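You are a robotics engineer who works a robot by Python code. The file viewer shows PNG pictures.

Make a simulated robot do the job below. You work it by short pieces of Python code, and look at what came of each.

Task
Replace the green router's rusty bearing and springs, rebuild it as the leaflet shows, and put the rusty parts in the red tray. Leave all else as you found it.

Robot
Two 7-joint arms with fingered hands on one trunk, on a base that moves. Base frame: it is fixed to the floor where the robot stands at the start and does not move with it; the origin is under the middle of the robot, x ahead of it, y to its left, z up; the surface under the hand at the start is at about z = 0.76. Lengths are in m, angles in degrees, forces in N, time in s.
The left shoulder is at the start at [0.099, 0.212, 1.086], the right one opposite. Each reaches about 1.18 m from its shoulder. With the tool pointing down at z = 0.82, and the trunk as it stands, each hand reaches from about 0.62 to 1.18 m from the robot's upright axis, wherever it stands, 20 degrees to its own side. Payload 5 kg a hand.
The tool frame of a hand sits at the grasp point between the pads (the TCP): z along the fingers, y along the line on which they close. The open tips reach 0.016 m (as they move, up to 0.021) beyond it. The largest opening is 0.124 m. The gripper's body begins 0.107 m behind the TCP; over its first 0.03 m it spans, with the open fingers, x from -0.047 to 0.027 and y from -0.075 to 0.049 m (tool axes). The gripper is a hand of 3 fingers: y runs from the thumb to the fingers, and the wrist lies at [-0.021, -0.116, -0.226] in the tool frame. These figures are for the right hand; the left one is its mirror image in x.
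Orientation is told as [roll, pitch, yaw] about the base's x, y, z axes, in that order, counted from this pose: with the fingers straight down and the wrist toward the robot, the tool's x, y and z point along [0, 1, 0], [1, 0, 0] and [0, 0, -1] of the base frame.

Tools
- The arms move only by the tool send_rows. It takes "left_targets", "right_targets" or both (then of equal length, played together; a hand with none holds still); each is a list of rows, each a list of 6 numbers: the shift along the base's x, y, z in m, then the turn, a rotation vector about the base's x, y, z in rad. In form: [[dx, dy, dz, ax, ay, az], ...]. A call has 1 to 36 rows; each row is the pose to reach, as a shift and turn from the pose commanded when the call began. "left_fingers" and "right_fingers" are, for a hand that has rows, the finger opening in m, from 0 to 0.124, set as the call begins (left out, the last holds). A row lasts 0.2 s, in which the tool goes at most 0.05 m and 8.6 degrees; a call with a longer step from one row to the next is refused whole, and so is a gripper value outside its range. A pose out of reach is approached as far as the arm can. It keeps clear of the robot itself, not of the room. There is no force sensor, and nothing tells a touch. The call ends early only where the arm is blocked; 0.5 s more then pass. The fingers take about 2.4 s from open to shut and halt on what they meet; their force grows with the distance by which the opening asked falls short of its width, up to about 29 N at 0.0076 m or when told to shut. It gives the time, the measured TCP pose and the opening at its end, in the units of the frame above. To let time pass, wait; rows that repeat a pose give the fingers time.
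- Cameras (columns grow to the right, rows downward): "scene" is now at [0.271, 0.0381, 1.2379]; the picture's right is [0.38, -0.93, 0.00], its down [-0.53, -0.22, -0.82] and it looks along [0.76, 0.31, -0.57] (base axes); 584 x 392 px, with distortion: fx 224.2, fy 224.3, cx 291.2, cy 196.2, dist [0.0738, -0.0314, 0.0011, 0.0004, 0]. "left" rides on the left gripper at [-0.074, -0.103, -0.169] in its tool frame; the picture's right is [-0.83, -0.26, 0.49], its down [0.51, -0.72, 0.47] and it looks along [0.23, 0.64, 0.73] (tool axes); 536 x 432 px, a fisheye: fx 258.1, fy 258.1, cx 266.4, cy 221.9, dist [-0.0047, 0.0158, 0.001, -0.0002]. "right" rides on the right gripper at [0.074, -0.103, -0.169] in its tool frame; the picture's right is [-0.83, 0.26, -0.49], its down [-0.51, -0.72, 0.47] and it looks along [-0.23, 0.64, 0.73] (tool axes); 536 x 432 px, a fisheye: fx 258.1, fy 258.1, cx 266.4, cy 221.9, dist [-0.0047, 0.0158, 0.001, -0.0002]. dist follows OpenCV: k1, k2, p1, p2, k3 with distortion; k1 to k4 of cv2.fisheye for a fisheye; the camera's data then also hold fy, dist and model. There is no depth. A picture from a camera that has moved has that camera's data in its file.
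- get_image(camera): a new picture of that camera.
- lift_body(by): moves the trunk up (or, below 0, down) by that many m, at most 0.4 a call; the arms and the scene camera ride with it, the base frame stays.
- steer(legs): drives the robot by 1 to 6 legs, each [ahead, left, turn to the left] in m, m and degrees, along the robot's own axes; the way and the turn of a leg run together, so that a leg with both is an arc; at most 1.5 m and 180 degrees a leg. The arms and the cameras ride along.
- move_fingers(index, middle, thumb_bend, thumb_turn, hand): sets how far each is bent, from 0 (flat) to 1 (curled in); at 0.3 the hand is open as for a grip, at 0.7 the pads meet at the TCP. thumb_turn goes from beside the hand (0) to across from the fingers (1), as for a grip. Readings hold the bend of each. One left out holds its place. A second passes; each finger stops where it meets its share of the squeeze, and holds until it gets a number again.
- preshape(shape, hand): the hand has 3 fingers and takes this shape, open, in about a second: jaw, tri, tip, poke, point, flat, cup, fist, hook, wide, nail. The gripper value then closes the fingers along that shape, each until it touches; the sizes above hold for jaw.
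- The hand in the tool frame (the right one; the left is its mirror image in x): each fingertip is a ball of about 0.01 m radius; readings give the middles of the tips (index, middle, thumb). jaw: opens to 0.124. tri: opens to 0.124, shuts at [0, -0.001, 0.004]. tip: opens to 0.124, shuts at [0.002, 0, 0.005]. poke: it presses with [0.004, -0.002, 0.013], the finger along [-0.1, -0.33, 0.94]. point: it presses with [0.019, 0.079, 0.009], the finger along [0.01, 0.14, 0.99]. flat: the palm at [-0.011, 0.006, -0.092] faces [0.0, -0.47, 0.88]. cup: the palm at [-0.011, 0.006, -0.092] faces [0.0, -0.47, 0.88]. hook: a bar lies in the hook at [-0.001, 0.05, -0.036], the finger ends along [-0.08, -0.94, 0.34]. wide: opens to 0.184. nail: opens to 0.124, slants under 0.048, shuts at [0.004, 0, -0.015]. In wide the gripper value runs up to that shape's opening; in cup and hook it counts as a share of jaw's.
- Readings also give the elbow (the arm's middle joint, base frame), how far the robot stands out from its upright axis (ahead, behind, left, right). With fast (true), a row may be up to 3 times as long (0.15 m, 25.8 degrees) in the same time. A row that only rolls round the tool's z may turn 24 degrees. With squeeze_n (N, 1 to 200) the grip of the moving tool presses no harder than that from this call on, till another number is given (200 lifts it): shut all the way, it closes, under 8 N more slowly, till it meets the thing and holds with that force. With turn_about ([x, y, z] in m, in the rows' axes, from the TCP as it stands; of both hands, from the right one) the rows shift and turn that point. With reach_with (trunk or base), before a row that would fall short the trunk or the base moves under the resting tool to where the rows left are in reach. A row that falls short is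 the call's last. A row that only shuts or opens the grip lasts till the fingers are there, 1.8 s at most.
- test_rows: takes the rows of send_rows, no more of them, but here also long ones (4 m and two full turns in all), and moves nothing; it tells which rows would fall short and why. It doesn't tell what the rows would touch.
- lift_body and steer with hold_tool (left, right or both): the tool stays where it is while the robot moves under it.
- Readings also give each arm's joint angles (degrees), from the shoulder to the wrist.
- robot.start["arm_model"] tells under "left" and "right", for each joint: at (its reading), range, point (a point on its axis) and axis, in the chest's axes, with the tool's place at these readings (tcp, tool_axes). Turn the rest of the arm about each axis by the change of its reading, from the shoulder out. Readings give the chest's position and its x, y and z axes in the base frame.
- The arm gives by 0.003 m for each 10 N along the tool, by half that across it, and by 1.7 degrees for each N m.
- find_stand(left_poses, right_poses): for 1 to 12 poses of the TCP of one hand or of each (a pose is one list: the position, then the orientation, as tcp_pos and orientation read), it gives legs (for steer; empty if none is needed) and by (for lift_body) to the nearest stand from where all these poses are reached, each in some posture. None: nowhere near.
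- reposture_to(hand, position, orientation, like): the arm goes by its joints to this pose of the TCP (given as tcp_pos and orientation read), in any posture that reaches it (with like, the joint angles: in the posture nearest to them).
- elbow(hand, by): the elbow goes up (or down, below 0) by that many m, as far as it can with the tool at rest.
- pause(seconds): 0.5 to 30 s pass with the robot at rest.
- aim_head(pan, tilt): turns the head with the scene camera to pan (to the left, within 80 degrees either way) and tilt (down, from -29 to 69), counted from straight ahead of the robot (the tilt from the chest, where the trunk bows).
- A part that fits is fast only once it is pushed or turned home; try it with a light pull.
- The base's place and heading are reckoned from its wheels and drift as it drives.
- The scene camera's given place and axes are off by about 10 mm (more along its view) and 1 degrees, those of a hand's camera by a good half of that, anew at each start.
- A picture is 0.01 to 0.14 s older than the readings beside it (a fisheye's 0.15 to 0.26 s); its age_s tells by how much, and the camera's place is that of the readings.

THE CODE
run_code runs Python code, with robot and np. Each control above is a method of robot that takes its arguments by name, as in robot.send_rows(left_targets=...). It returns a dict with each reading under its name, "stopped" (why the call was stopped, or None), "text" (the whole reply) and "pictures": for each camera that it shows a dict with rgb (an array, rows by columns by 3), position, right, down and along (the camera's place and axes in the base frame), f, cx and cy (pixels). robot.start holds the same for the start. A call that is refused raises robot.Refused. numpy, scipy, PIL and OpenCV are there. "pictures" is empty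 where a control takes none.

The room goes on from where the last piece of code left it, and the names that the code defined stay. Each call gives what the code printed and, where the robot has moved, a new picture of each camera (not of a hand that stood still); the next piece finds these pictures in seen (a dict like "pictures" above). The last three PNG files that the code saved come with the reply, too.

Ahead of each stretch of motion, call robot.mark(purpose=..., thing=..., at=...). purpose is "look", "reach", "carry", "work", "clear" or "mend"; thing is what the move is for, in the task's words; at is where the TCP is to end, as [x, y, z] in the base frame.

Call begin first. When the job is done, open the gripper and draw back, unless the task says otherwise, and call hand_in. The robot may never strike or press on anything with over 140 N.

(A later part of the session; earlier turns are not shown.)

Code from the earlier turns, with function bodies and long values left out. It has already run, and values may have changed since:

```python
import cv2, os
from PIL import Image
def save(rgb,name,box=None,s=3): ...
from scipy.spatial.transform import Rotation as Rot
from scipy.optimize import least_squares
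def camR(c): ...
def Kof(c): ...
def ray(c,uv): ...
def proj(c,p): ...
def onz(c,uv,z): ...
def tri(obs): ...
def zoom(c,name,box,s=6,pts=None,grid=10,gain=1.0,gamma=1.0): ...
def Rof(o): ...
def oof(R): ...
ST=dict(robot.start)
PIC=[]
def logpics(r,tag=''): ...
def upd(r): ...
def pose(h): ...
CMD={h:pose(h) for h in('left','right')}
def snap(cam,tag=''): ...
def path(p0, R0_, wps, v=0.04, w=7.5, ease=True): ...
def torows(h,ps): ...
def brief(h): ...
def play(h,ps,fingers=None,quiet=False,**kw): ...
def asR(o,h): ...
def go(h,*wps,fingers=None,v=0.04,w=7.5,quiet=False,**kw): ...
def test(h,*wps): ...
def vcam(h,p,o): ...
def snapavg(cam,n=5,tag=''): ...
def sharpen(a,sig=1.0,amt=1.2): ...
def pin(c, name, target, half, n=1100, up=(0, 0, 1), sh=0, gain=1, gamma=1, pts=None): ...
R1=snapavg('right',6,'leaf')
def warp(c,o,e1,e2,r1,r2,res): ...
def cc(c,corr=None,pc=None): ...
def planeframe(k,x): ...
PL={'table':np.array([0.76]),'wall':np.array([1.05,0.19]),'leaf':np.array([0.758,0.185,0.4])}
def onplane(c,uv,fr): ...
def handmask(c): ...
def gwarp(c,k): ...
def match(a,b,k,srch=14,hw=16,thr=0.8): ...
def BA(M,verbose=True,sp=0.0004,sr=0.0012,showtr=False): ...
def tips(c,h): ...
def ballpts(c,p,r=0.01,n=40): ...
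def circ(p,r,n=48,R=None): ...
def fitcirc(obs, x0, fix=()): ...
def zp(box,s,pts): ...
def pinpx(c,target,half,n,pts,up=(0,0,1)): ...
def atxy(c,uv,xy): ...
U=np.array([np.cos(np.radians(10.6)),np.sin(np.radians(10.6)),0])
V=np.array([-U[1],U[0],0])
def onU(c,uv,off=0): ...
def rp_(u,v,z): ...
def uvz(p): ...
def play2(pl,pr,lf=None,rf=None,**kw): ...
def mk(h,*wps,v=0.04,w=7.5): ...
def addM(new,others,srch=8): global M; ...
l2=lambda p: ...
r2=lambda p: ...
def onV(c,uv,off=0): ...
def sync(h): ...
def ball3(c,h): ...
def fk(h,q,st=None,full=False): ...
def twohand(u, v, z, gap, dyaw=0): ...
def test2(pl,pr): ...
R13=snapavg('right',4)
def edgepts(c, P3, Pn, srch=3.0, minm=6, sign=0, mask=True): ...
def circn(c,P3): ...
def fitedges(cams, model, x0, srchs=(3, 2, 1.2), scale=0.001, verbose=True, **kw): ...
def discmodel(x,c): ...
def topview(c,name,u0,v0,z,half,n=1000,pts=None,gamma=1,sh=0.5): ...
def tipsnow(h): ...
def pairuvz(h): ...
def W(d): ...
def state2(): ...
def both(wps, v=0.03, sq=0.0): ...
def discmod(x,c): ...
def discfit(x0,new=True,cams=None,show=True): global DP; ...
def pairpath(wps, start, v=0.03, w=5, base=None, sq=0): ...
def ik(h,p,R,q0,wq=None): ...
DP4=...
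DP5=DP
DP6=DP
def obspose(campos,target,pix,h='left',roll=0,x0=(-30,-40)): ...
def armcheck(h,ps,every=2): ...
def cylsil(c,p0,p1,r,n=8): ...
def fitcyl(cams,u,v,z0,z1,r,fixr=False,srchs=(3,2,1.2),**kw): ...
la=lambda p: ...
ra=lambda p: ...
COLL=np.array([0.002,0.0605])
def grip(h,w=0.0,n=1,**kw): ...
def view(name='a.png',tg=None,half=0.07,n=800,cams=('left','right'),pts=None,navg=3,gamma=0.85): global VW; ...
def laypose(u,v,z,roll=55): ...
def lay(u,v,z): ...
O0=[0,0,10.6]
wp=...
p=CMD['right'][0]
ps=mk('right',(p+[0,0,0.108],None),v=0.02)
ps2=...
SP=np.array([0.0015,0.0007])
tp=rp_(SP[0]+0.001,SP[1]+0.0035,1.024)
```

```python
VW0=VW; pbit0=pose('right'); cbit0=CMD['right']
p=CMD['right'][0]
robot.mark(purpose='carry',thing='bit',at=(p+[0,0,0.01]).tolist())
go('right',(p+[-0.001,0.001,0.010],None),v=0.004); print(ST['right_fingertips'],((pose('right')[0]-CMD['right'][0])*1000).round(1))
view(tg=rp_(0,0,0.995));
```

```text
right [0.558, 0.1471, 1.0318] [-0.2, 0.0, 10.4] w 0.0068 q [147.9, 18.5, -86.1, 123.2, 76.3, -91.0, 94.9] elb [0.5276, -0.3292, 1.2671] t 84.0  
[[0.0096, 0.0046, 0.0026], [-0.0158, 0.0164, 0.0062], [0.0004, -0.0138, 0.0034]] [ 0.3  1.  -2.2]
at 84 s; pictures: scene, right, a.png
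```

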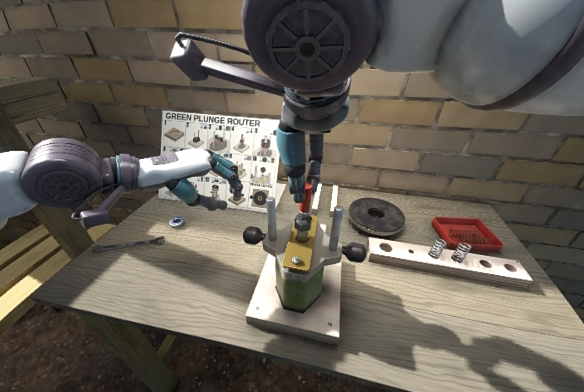

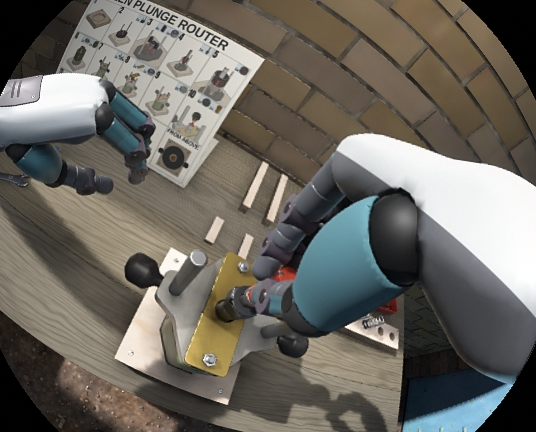

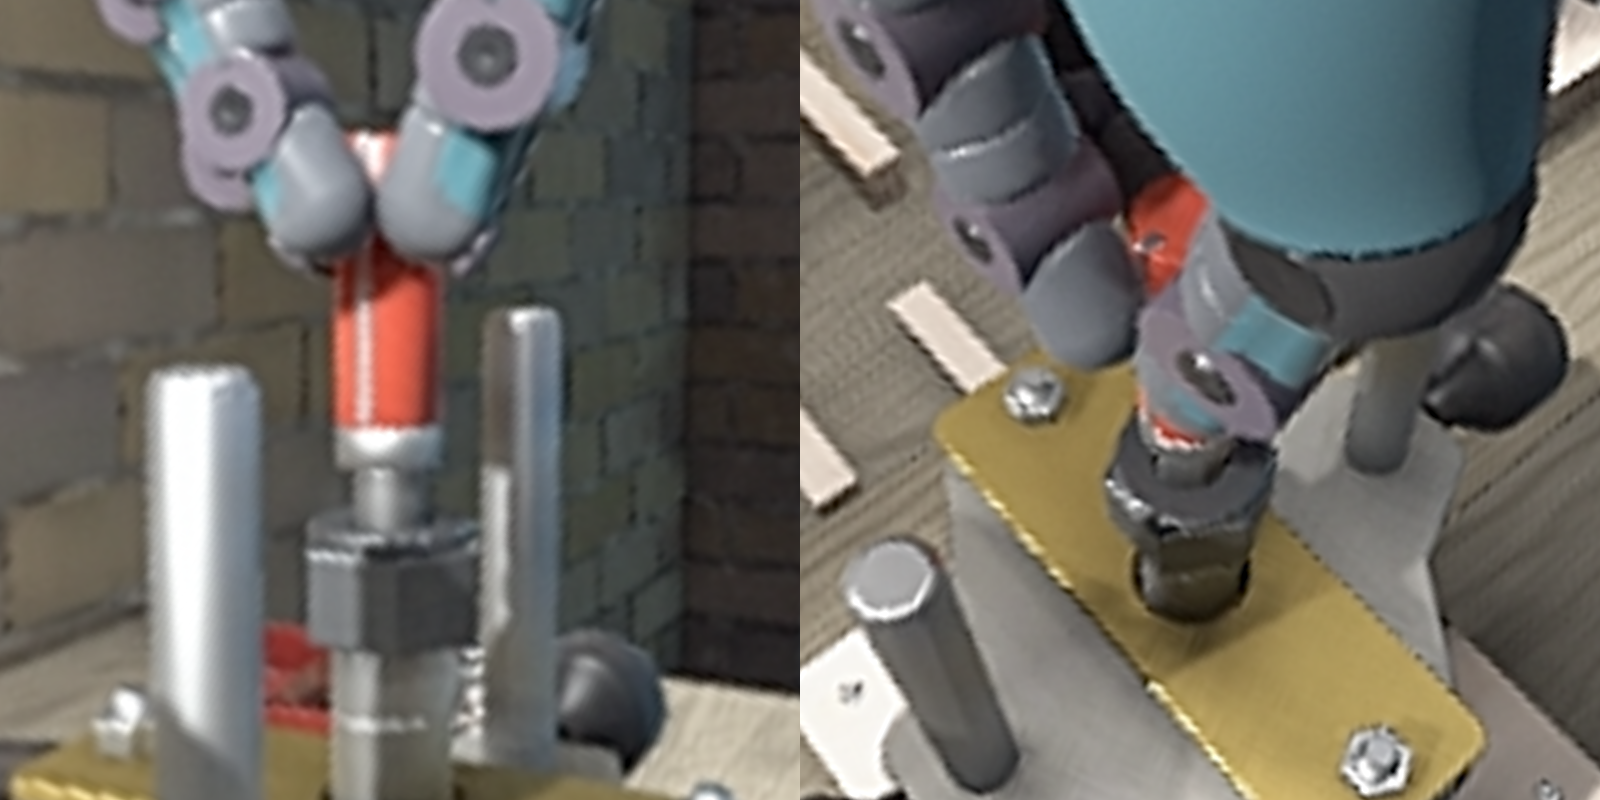

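```python
def err(h,tp): d=pose(h)[0]-tp; return np.array([d@U,d@V,d[2]])
def fine(h,tp,R=None,tol=0.0006,n=2,**kw):
    # small corrections on the measured pose
    for i in range(n):
        p,Rm=pose(h); d=tp-p; Q=np.eye(3) if R is None else asR(R,h)@Rm.T
        if np.linalg.norm(d)<tol and np.degrees(Rot.from_matrix(Q).magnitude())<0.5: break
        go(h,(CMD[h][0]+d,Q@CMD[h][1]),v=0.01,quiet=True,**kw)
    print('fine err mm',(err(h,tp)*1000).round(1),ST[h+'_orientation'])
tp=rp_(0.0016,0.0022,1.020)
robot.mark(purpose='mend',thing='bit',at=tp.tolist())
grip('right',0.036)
go('right',(CMD['right'][0]+tp-pose('right')[0]+[0.001,-0.001,-0.001],None),v=0.01)
print(err('right',tp)*1000); fine('right',tp)
view(tg=rp_(0,0,0.995));
```

```text
right [0.5586, 0.1476, 1.0333] [-0.3, 0.0, 10.4] w 0.0347 q [148.1, 18.4, -86.0, 123.0, 76.5, -91.1, 94.8] elb [0.5278, -0.3288, 1.2605] t 85.7  
[[0.0094, 0.0283, 0.0052], [-0.0155, 0.0288, 0.005], [0.0005, -0.0289, 0.0041]] give [ 0.9  1.5 -0.7]
right [0.5589, 0.1405, 1.018] [-0.2, 0.0, 10.3] w 0.0353 q [146.9, 19.1, -86.8, 124.3, 75.0, -90.8, 95.5] elb [0.5313, -0.3351, 1.2528] t 86.5  
[ 0.2676 -2.5495 -2.    ]
fine err mm [-0.5  1.1  0.2] [-0.3, 0.0, 10.4]
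at 88 s; pictures: scene, right, a.png
```

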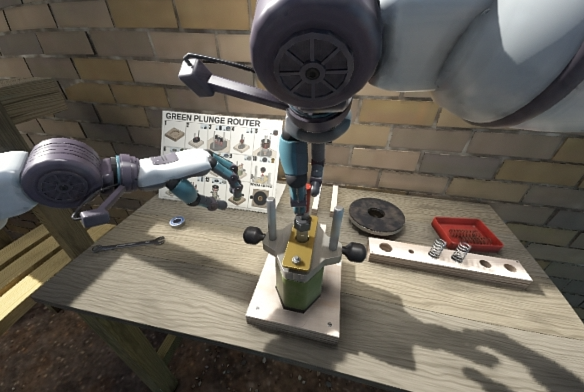

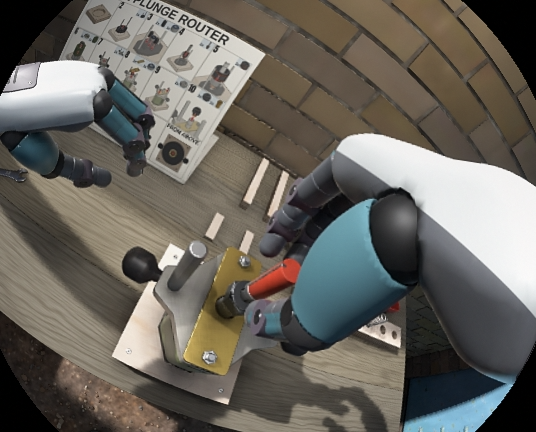

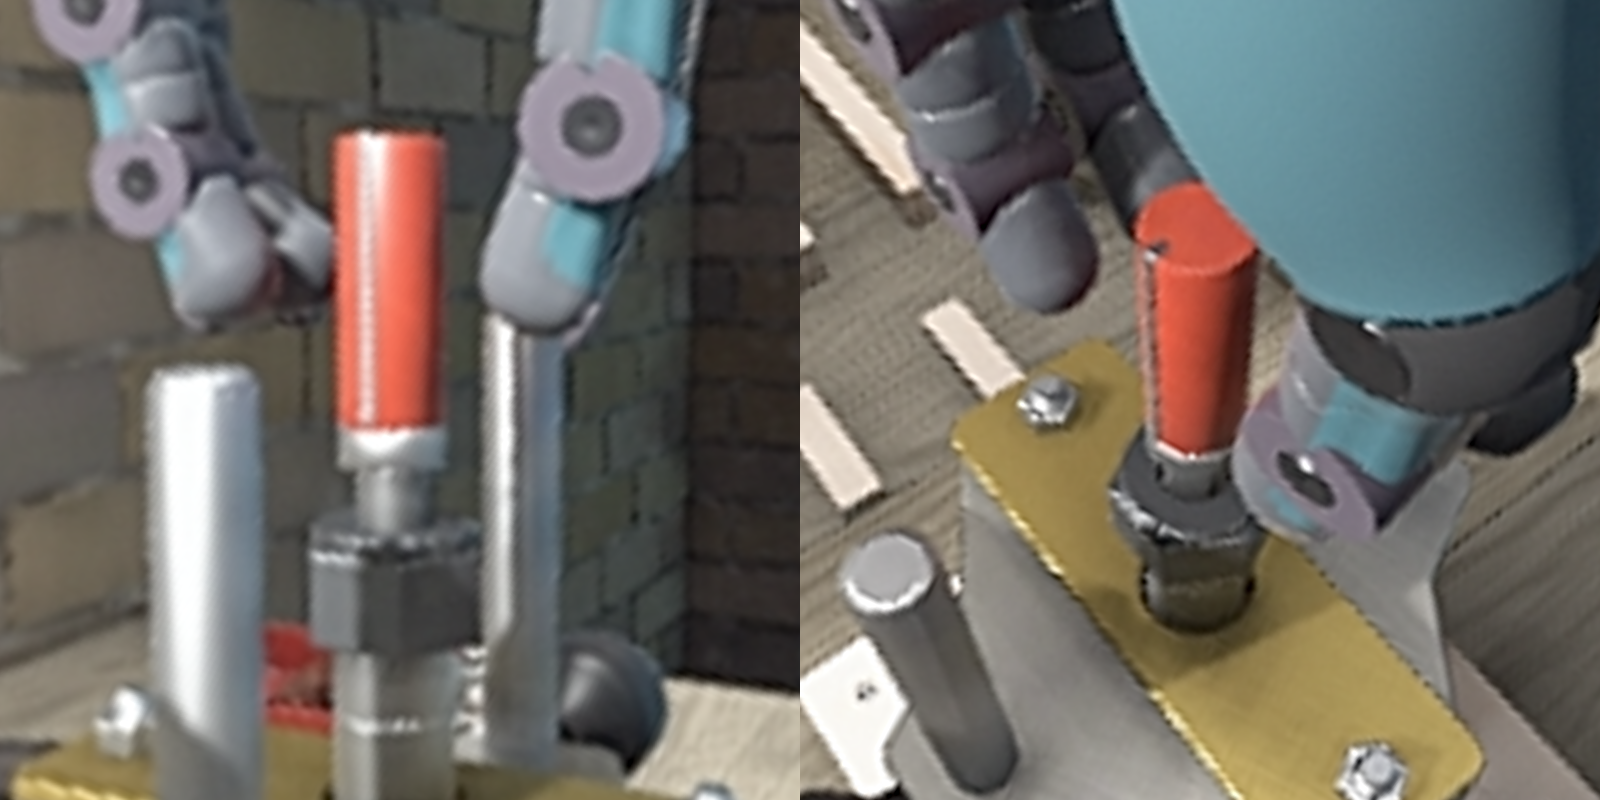

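```python
def circ3(h):
    t=np.array(ST[h+'_fingertips']); A=2*(t[1:,:2]-t[0,:2]); b=(t[1:,:2]**2).sum(1)-(t[0,:2]**2).sum(); c=np.linalg.solve(A,b)
    p,R=pose(h); return c*1000,round(np.linalg.norm(t[0,:2]-c)*1000,1),uvz(p+R@np.r_[c,t[:,2].mean()])*1000
grip('right',0,squeeze_n=28); print(circ3('right')); pbit0=pose('right'); cbit0=CMD['right']
p=CMD['right'][0]
robot.mark(purpose='carry',thing='bit',at=(p+[0,0,0.008]).tolist())
go('right',(p+[0,0,0.008],None),v=0.002); print(ST['right_fingertips'],((pose('right')[0]-pbit0[0])*1000).round(1),circ3('right'))
view(tg=rp_(0,0,0.975));
```

```text
right [0.5575, 0.1441, 1.0201] [-0.3, 0.0, 10.4] w 0.0084 q [147.0, 18.9, -86.7, 124.2, 75.1, -90.9, 95.5] elb [0.5316, -0.3292, 1.2532] t 89.2  
[[0.0084, 0.0143, 0.0046], [-0.0161, 0.0132, 0.0046], [-0.0007, -0.0152, 0.0034]] give [ 0.   2.  -0.5]
(array([-3.3116,  1.7592]), np.float64(17.2), array([   2.9012,    0.1069, 1015.9174]))
right [0.558, 0.1426, 1.027] [-0.3, 0.0, 10.4] w 0.0068 q [148.0, 19.0, -86.5, 123.8, 76.1, -90.7, 95.1] elb [0.5294, -0.3366, 1.2617] t 91.0  
[[0.0095, 0.0132, 0.0035], [-0.0152, 0.0153, 0.0044], [0.0001, -0.0117, 0.003]] [ 0.5 -1.5  6.9] (array([-3.7242,  3.968 ]), np.float64(16.1), array([   5.3241,   -1.8768, 1023.3862]))
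at 91 s; pictures: scene, right, a.png
```

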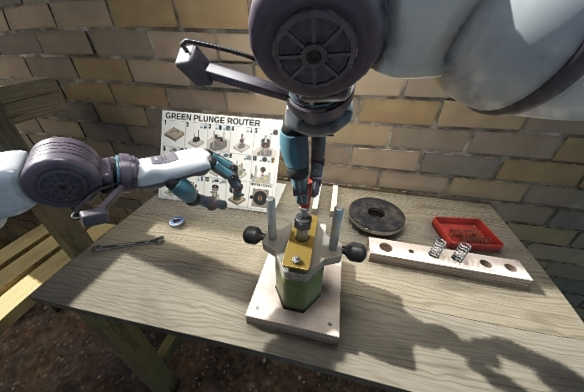

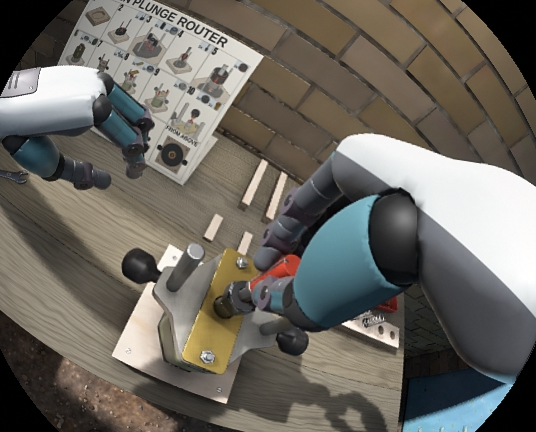

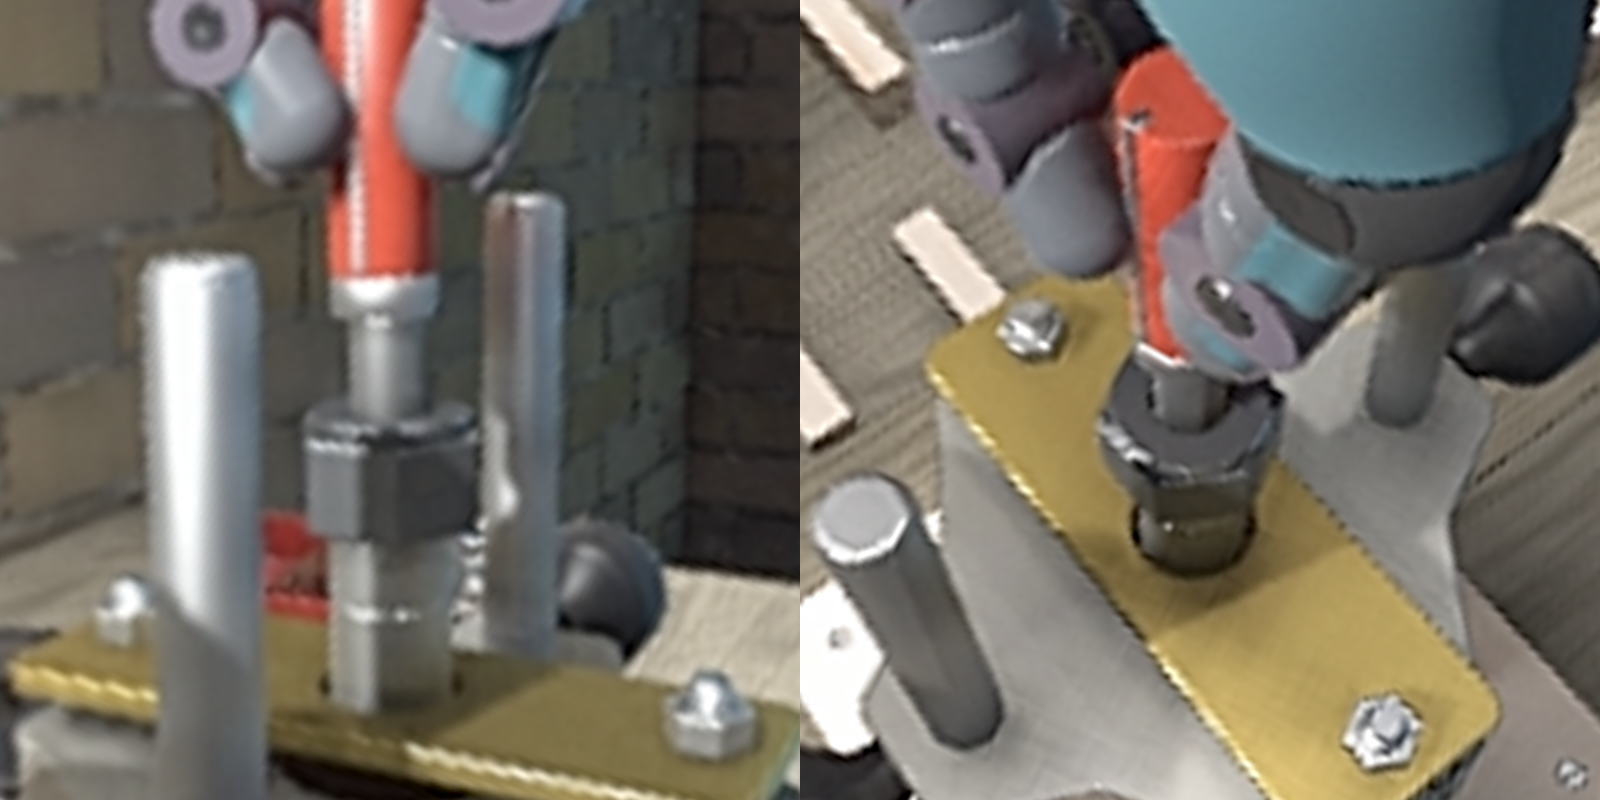

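```python
p=CMD['right'][0]
robot.mark(purpose='carry',thing='bit',at=(p+[0,0,0.042]).tolist())
go('right',(p+[-0.0005,0.0005,0.042],None),v=0.008,fingers=0,squeeze_n=16); print(ST['right_fingertips'],((pose('right')[0]-pbit0[0])*1000).round(1),circ3('right'))
view(tg=rp_(0,0,1.01),cams=('left','right','scene'),n=620);
```

```text
right [0.5571, 0.1424, 1.0697] [-0.3, 0.0, 10.4] w 0.0067 q [150.3, 19.0, -83.7, 121.4, 80.0, -92.0, 92.6] elb [0.5192, -0.3341, 1.2821] t 92.9  
[[0.008, 0.014, 0.0039], [-0.016, 0.0132, 0.0047], [0.0012, -0.0131, 0.0034]] [-0.4 -1.7 49.6] (array([-3.6305,  2.5152]), np.float64(16.3), array([   2.9503,   -1.811 , 1065.7191]))
at 93 s; pictures: scene, right, a.png
```

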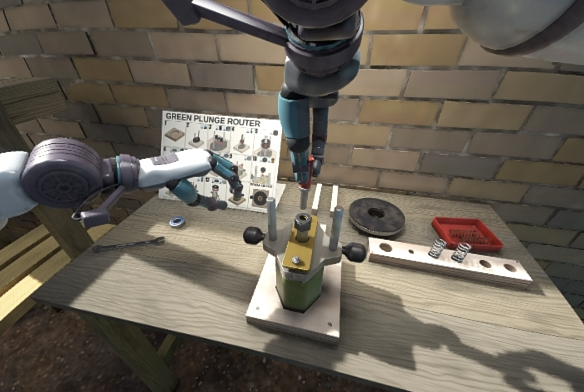

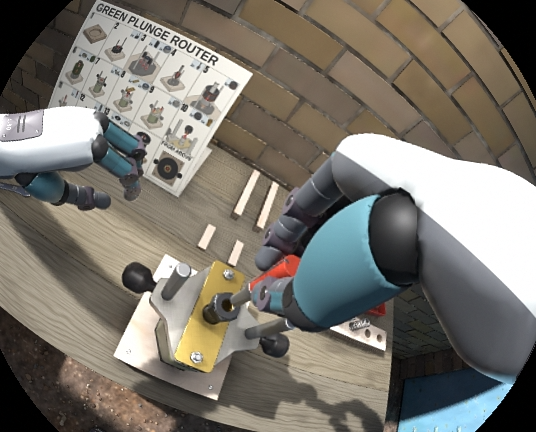

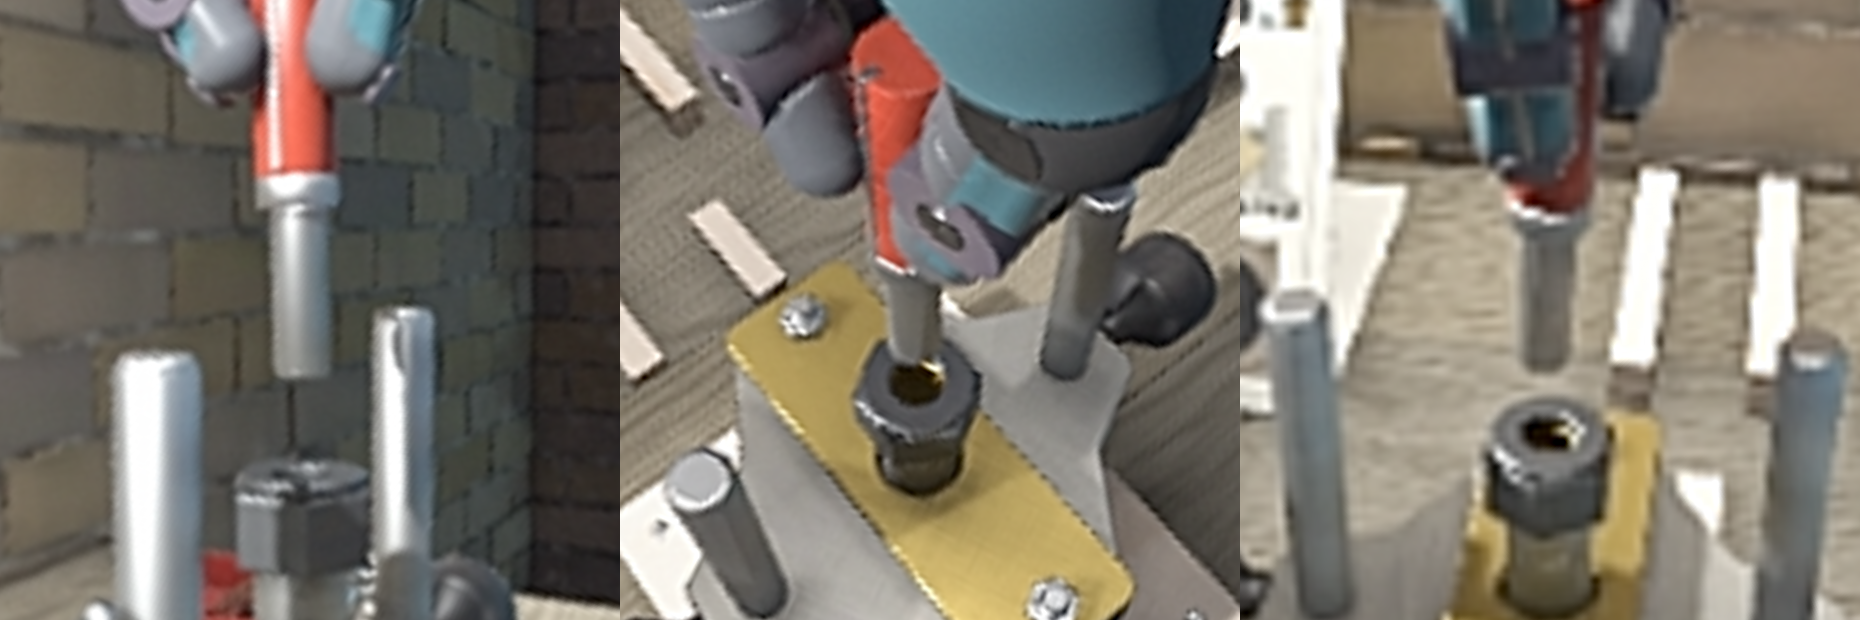

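```python
def fitaxis(cams,p0,p1,parts,srchs=(3,2,1.2),show='d.png',half=0.05,**kw):
    # axis through p0,p1 (z fixed); parts: (z0,z1,r,cams-allowed)
    def ax(x,z): t=(z-p0[2])/(p1[2]-p0[2]); return np.r_[x[:2]*(1-t)+x[2:4]*t,z]
    def mod(x,c): return [m for z0,z1,r,ok in parts if c['cam'][0] in ok for m in cylsil(c,ax(x,z0),ax(x,z1),r)]
    cs=[cc(c) for c in cams]; x=fitedges(cs,mod,np.r_[p0[:2],p1[:2]],srchs=srchs,**kw)
    a,b=ax(x,p0[2]),ax(x,p1[2]); d=(b-a)/np.linalg.norm(b-a)
    print('bottom',uvz(a)*1000,'top',uvz(b)*1000,'lean U,V deg',np.degrees([d@U,d@V]).round(1))
    if show: Image.fromarray(np.hstack([pin(c,None,(a+b)/2,half,600,sh=0.6,gamma=0.85,pts=np.vstack([m[0] for m in mod(x,c)]+[circ(a,parts[0][2],12)])) for c in cs])).save(show)
    return a,b
a,b=fitaxis(VW.values(),rp_(0,0,0.992),rp_(0.002,-0.001,1.055),[(0.994,1.024,0.006,'lrs'),(1.034,1.052,0.0095,'l'),(1.036,1.046,0.0095,'s')],mask=False)
p,R=pose('right'); BT=R.T@(a-p); BAx=R.T@(b-a)/np.linalg.norm(b-a); print(BT*1000,BAx)
def fithole(cams,u,v,z,r,fixz=False,**kw):
    def mod(x,c):
        P3=circ(rp_(x[0],x[1],z if fixz else x[3]),x[2],24); return [(P3,circn(c,P3),np.ones(24,bool))]
    return fitedges([cc(c) for c in cams],mod,[u,v,r]+([] if fixz else [z]),**kw)
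for v,r in((-0.2,0.015),(-0.26,0.007)):
    print(fithole([R1,R13,DP6[1],DP4[0],DP5[0],DP5[1],DP4[1]],0.144,v,0.791,r,srchs=(3,2,1.5))*1000)
    for c in (R13,DP4[1],DP5[1],DP6[1],DP5[0]): print('  ',fithole([c],0.144,v,0.791,r,True,srchs=(3,2,1.5),verbose=False)*1000)
```

```text
n 63 med 0.24
bottom [  1.7875   1.4853 992.    ] top [   3.1366    0.1943 1055.    ] lean U,V deg [ 1.2 -1.2]
[ 0.0476  1.341  77.7008] [-0.0256  0.0215 -0.9994]
n 95 med 0.21
[ 139.7119 -198.081    15.1989  794.0778]
   [ 139.9874 -198.5974   15.384 ]
   [ 138.5548 -197.9203   15.4308]
   [ 144.8476 -199.9044   14.604 ]
   [ 144. -200.   15.]
   [ 138.5333 -198.1507   15.2191]
n 123 med 0.23
[ 139.9817 -258.0212    6.5574  793.3884]
   [ 140.0152 -259.0323    6.6477]
   [ 141.5356 -259.5395    9.5071]
   [ 147.4625 -260.5631    5.9354]
   [ 144. -260.    7.]
   [ 138.4919 -259.2832    6.2953]
at 93 s; pictures: d.png
```

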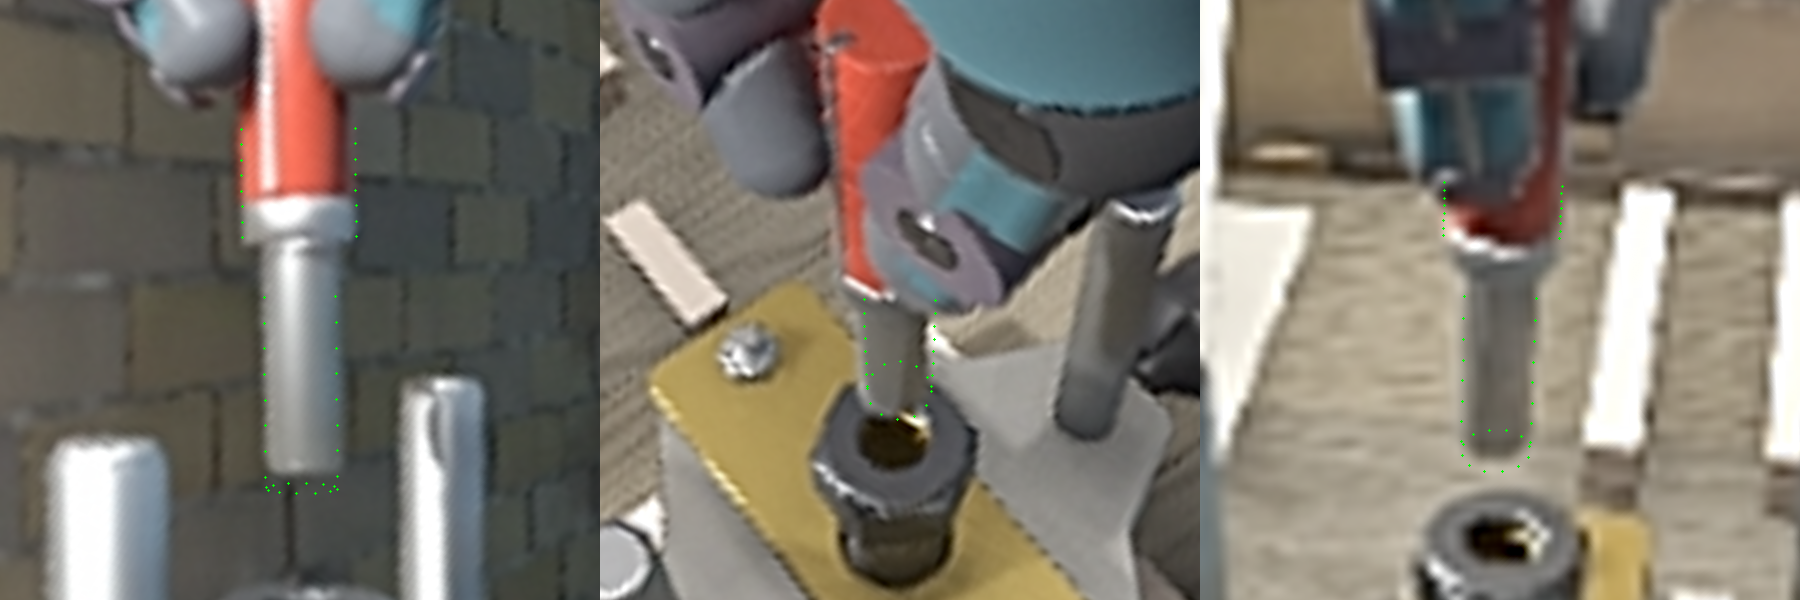

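```python
BT=BT+0.003*BAx
def upright(R,ax):
    a=R@ax; w=np.cross(a,[0,0,1.]); return Rot.from_rotvec(w/np.linalg.norm(w)*np.arcsin(np.linalg.norm(w))).as_matrix()@R
sync('right'); Rb=upright(CMD['right'][1],BAx); print(oof(Rb))
H2=rp_(0.140,-0.2585,0.793); tp=H2+[0,0,0.012]-Rb@BT
robot.mark(purpose='carry',thing='bit',at=(tp-[0,0,0.035]).tolist())
go('right',(rp_(0.02,-0.015,1.10),None),(rp_(0.09,-0.15,1.08),Rb),(tp+[0,0,0.06],Rb),(tp,Rb),v=0.035)
print(err('right',tp)*1000,ST['right_fingertips'])
p,R=pose('right'); tip=p+R@BT
view(tg=H2+[0,0,0.01],half=0.04,cams=('left','right','scene'),n=620,pts=np.vstack([circ(tip,0.006,12),circ(H2,0.0068,12)]));
```

```text
[-1.4696 -1.2305 10.4126]
right [0.7401, -0.086, 0.8798] [-1.2, -1.1, 10.6] w 0.0067 q [131.3, 46.2, -94.3, 118.4, 57.5, -71.9, 67.5] elb [0.4552, -0.5308, 1.1191] t 96.0  
[1.3129 0.2286 0.1702] [[0.0085, 0.0138, 0.004], [-0.0148, 0.0144, 0.0046], [0.0012, -0.0131, 0.0034]]
at 96 s; pictures: scene, right, a.png
```

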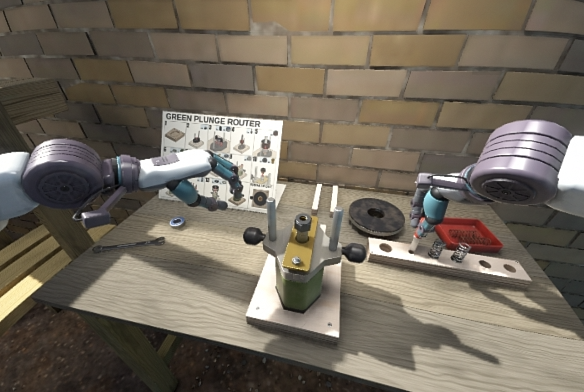

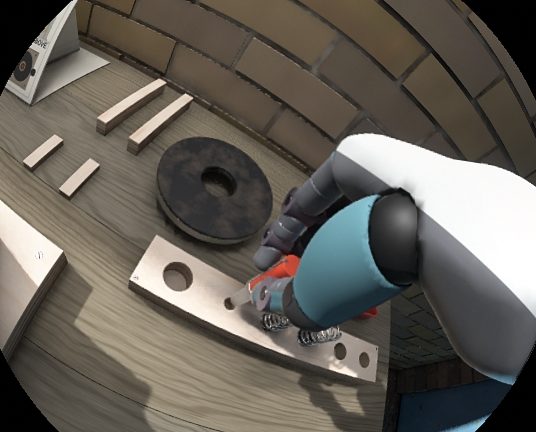

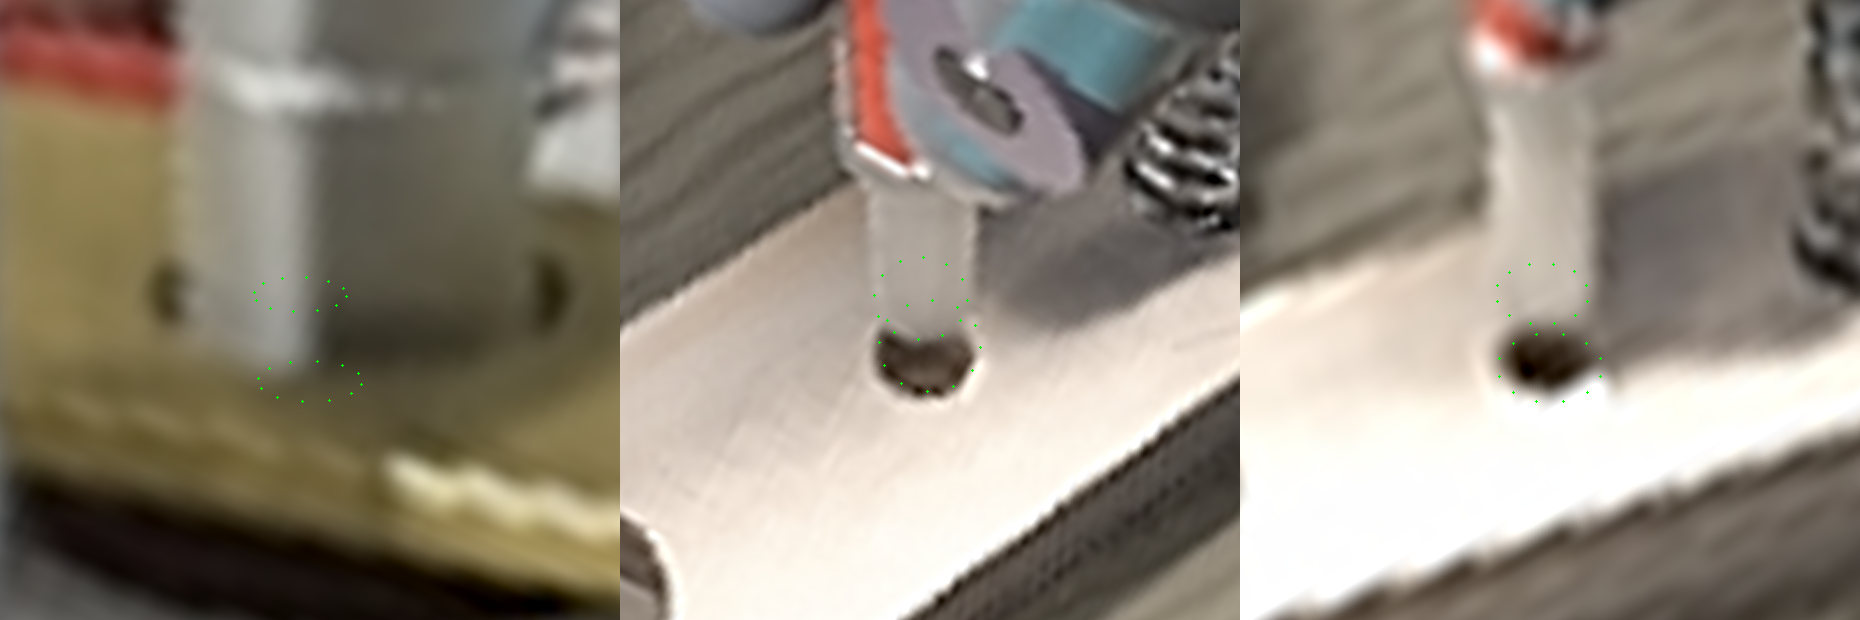

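```python
H2=rp_(0.1397,-0.2581,0.793)
def tipto(h,T,target,v=0.004,gain=1.0,quiet=True,**kw):
    p,R=pose(h); d=target-(p+R@T); d[:2]*=gain
    go(h,(CMD[h][0]+d,None),v=v,quiet=quiet,**kw); p,R=pose(h); e=p+R@T-target
    print('tip err UVz mm',(np.array([e@U,e@V,e[2]])*1000).round(1),ST[h+'_orientation']); return e
e=tipto('right',BT,H2+[0,0,0.002],gain=0.8)
p,R=pose('right'); tip=p+R@BT
view(tg=H2+[0,0,0.005],half=0.025,cams=('right','scene'),n=620,pts=np.vstack([circ(tip,0.006,12)]));
```

```text
tip err UVz mm [-1.6  0.7 -0.4] [-1.2, -1.1, 10.6]
at 97 s; pictures: scene, right, a.png
```

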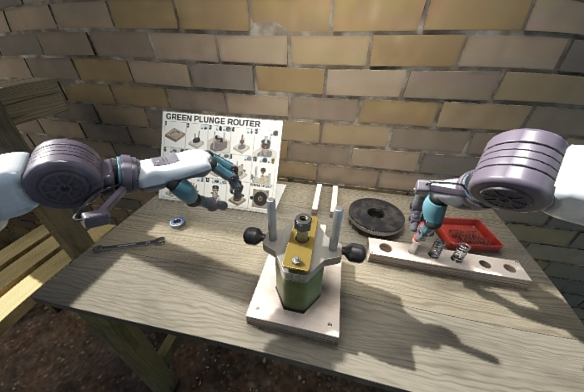

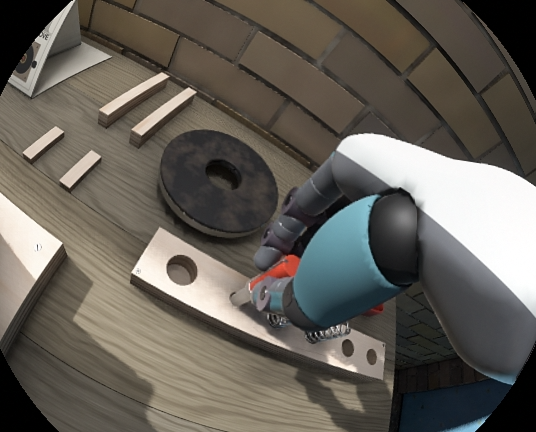

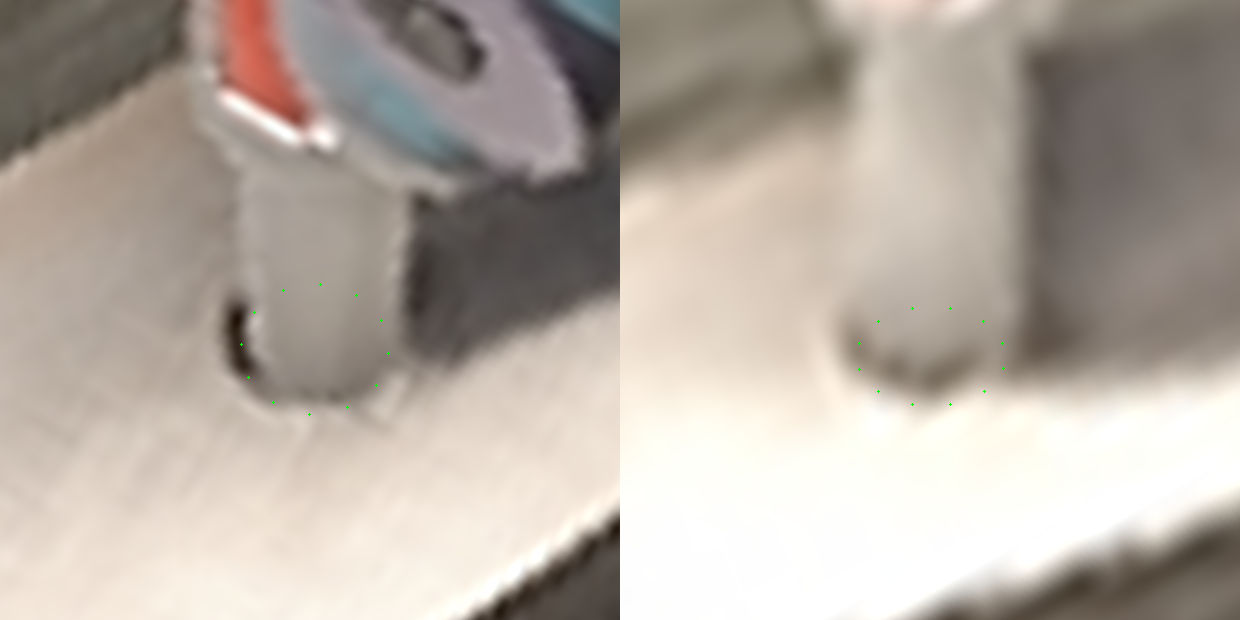

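```python
LOGN=[]
def nudge(h,d,v=0.002,rows=None,quiet=False):
    p0,R0_=pose(h); d=W(np.array(d)/1000.)
    if rows: ps=[(CMD[h][0]+d*(i+1)/rows,CMD[h][1]) for i in range(rows)]; play(h,ps,quiet=True)
    else: go(h,(CMD[h][0]+d,None),v=v,quiet=True)
    e=pose(h)[0]-p0; e=np.array([e@U,e@V,e[2]])*1000; LOGN.append((d,e))
    if not quiet: print('moved',e.round(1),'now',(uvz(pose(h)[0])*1000).round(1),ST[h+'_orientation'],ST['chest position'])
nudge('right',(1.2,0,0),rows=2)
p,R=pose('right'); tip=p+R@BT; print((uvz(tip)-uvz(H2))*1000)
view(tg=H2+[0,0,0.005],half=0.025,cams=('right','scene'),n=620,pts=np.vstack([circ(tip,0.006,12)]));
```

```text
moved [1.9 0.6 0.4] now [ 137.2 -255.3  869.6] [-1.2, -1.1, 10.6] [0.0816, 0.0001, 1.1001]
[0.3188 1.2154 1.9552]
at 98 s; pictures: scene, a.png
```

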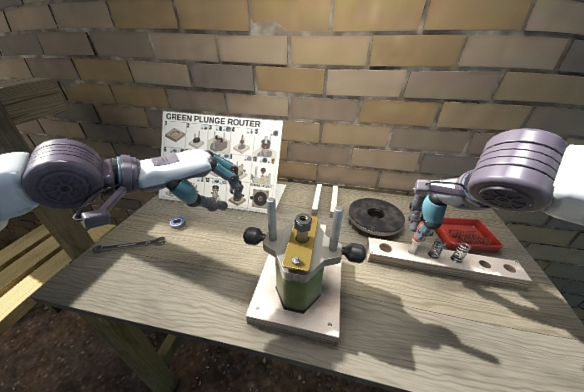

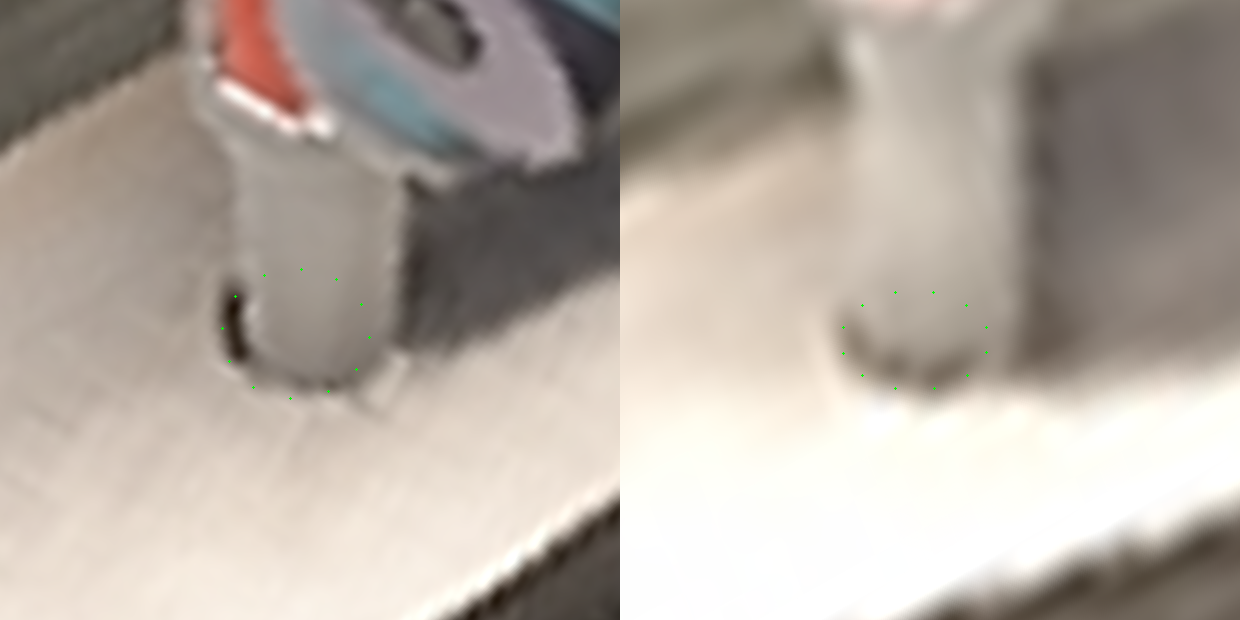

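```python
Rs=[c for c in PIC if c['cam']=='right'][-3:]
def lk(a,b,mask,n=300):
    g=lambda c:(255*np.clip(np.asarray(c['rgb']).mean(2)/255,0,1)**0.7).astype(np.uint8)
    A,B_=g(a),g(b); p=cv2.goodFeaturesToTrack(A,n,0.003,6,mask=mask,blockSize=7)
    q,st,_=cv2.calcOpticalFlowPyrLK(A,B_,p,None,winSize=(15,15),maxLevel=2,criteria=(3,50,0.001)); r,st2,_=cv2.calcOpticalFlowPyrLK(B_,A,q,None,winSize=(15,15),maxLevel=2,criteria=(3,50,0.001))
    ok=(st.ravel()>0)&(np.linalg.norm((r-p).reshape(-1,2),axis=1)<0.15); return p.reshape(-1,2)[ok],q.reshape(-1,2)[ok]
def depthpts(c,uv):
    a=onplane(c,uv,planeframe('table',[0.762])); w=onplane(c,uv,planeframe('wall',PL['wall'])); q=np.array([uvz(x) for x in a]); X=np.where((q[:,0]>0.45)[:,None]|(ray(c,uv)[:,2]>0)[:,None],w,a)
    r_=onz(c,uv,0.793); q=np.array([uvz(x) for x in r_]); ins=((abs(q[:,0]-0.14)<0.032)&(q[:,1]<-0.155))|((q[:,0]<0.1)&(q[:,1]>-0.092))|(np.hypot(q[:,0]-0.275,q[:,1]+0.187)<0.085)
    return np.where(ins[:,None],r_,X)
def vo(a,b):
    ca,cb=cc(a),cc(b); m=cv2.erode(handmask(a),np.ones((25,25),np.uint8)); m[:,330:][250:]=0
    p,q=lk(a,b,m); X=depthpts(ca,p)
    def f(x):
        d=dict(ca); A=Rot.from_rotvec(x[:3]).as_matrix()@camR(ca); d.update(position=ca['position']+x[3:],right=A[:,0],down=A[:,1],along=A[:,2]); return (proj(d,X)-q).ravel()
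    s=least_squares(f,np.r_[0,0,0,cb['position']-ca['position']],loss='cauchy',f_scale=0.1,x_scale=1e-3); x=s.x
    tcp=np.array(a['st']['right_tcp_pos']); d=x[3:]+np.cross(x[:3],tcp-ca['position']); T=np.array([U,V,[0,0,1]])
    print(len(p),np.median(abs(s.fun)).round(3),'true tcp shift',(T@d*1000).round(2),'rot',np.degrees(x[:3]).round(2),'| reading',(T@(np.array(b['st']['right_tcp_pos'])-tcp)*1000).round(1),'| cam reading',(T@(b['position']-a['position'])*1000).round(1))
vo(Rs[0],Rs[1]); vo(Rs[1],Rs[2]); print(CMD['right'][0],pose('right')[0])
for c in Rs: print(c['st']['right_joint angles'],c['st']['chest position'])
```

```text
172 0.234 true tcp shift [ -2.63  -0.04 -12.56] rot [ 0.01 -0.01 -0.  ] | reading [ -3.1   0.5 -10.6] | cam reading [ -2.5  -0.1 -10.1]
255 0.12 true tcp shift [ 0.08  0.02 -0.41] rot [-0.03  0.   -0.  ] | reading [1.9 0.6 0.4] | cam reading [ 0.7 -0.4  0.4]
[ 0.7389 -0.0866  0.8695] [ 0.7388 -0.0852  0.8696]
[131.3, 46.2, -94.3, 118.4, 57.5, -71.9, 67.5] [0.0818, 0.0001, 1.1001]
[130.4, 46.5, -94.5, 118.8, 56.4, -71.6, 68.0] [0.0817, 0.0001, 1.1001]
[130.3, 46.4, -94.5, 118.7, 56.4, -71.6, 68.0] [0.0816, 0.0001, 1.1001]
at 98 s; pictures: none, as the robot has not moved
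```

```python
nudge('right',(1.7,0.4,0),rows=2)
view(tg=H2+[0,0,0.005],half=0.025,cams=('right','scene'),n=620);
vo(Rs[2],VW['right'])
```

```text
moved [ 1.6 -0.6 -0.5] now [ 138.8 -255.9  869.1] [-1.2, -1.1, 10.6] [0.0815, 0.0002, 1.1012]
193 0.195 true tcp shift [ 2.81  0.59 -0.71] rot [-0.01  0.04  0.04] | reading [ 1.6 -0.6 -0.5] | cam reading [1.6 2.2 0.1]
at 98 s; pictures: scene, a.png
```

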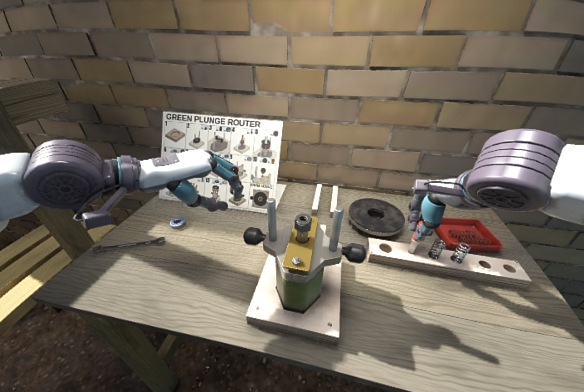

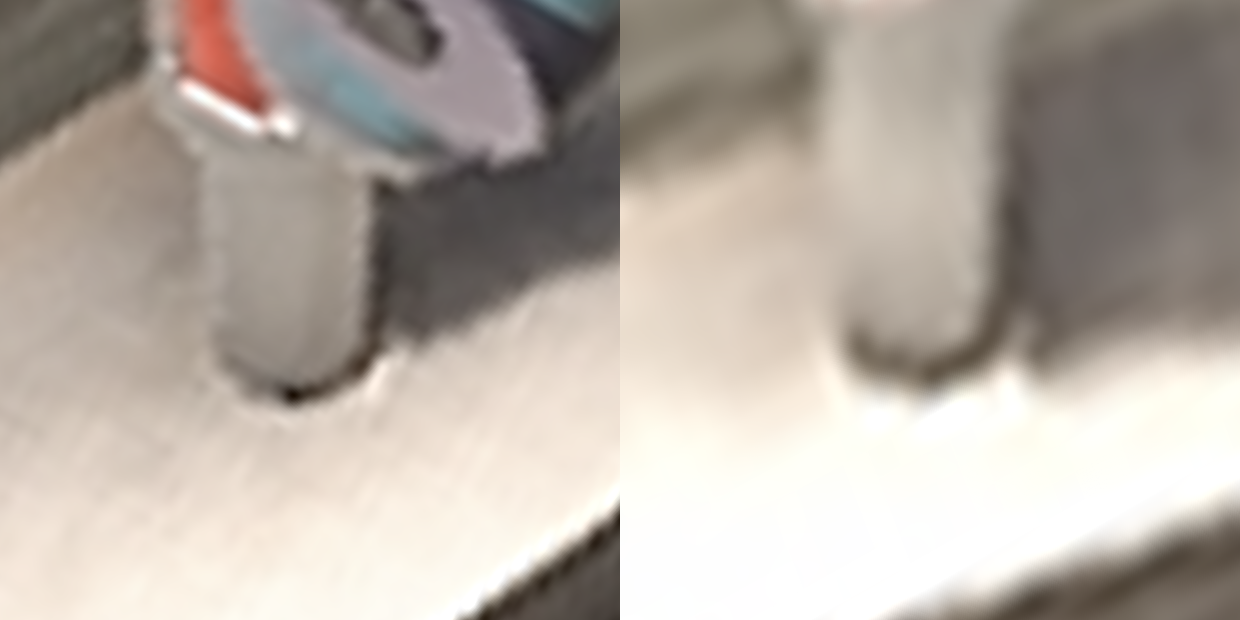

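```python
Rprev=VW['right']
nudge('right',(0,-0.2,-19),v=0.003); print(ST['right_fingertips'])
view(tg=H2+[0,0,0.02],half=0.045,cams=('right','scene'),n=620);
def cmpimg(a,b,box,name='b.png',s=6):
    x=[np.clip(255*(np.asarray(c['rgb']).mean(2)[box[1]:box[3],box[0]:box[2]]/255)**0.8,0,255) for c in(a,b)]
    Image.fromarray(cv2.resize(np.dstack([x[0],x[1],x[1]]).astype(np.uint8),None,fx=s,fy=s,interpolation=cv2.INTER_CUBIC)).save(name)
cmpimg(Rprev,VW['right'],(200,230,330,330))
```

```text
moved [ -0.8   0.1 -19.4] now [ 138.  -255.8  849.7] [-1.1, -1.0, 10.6] [0.0815, 0.0001, 1.1012]
[[0.0085, 0.0138, 0.004], [-0.0167, 0.0135, 0.0048], [-0.0001, -0.0132, 0.004]]
at 100 s; pictures: scene, right, a.png, b.png
```

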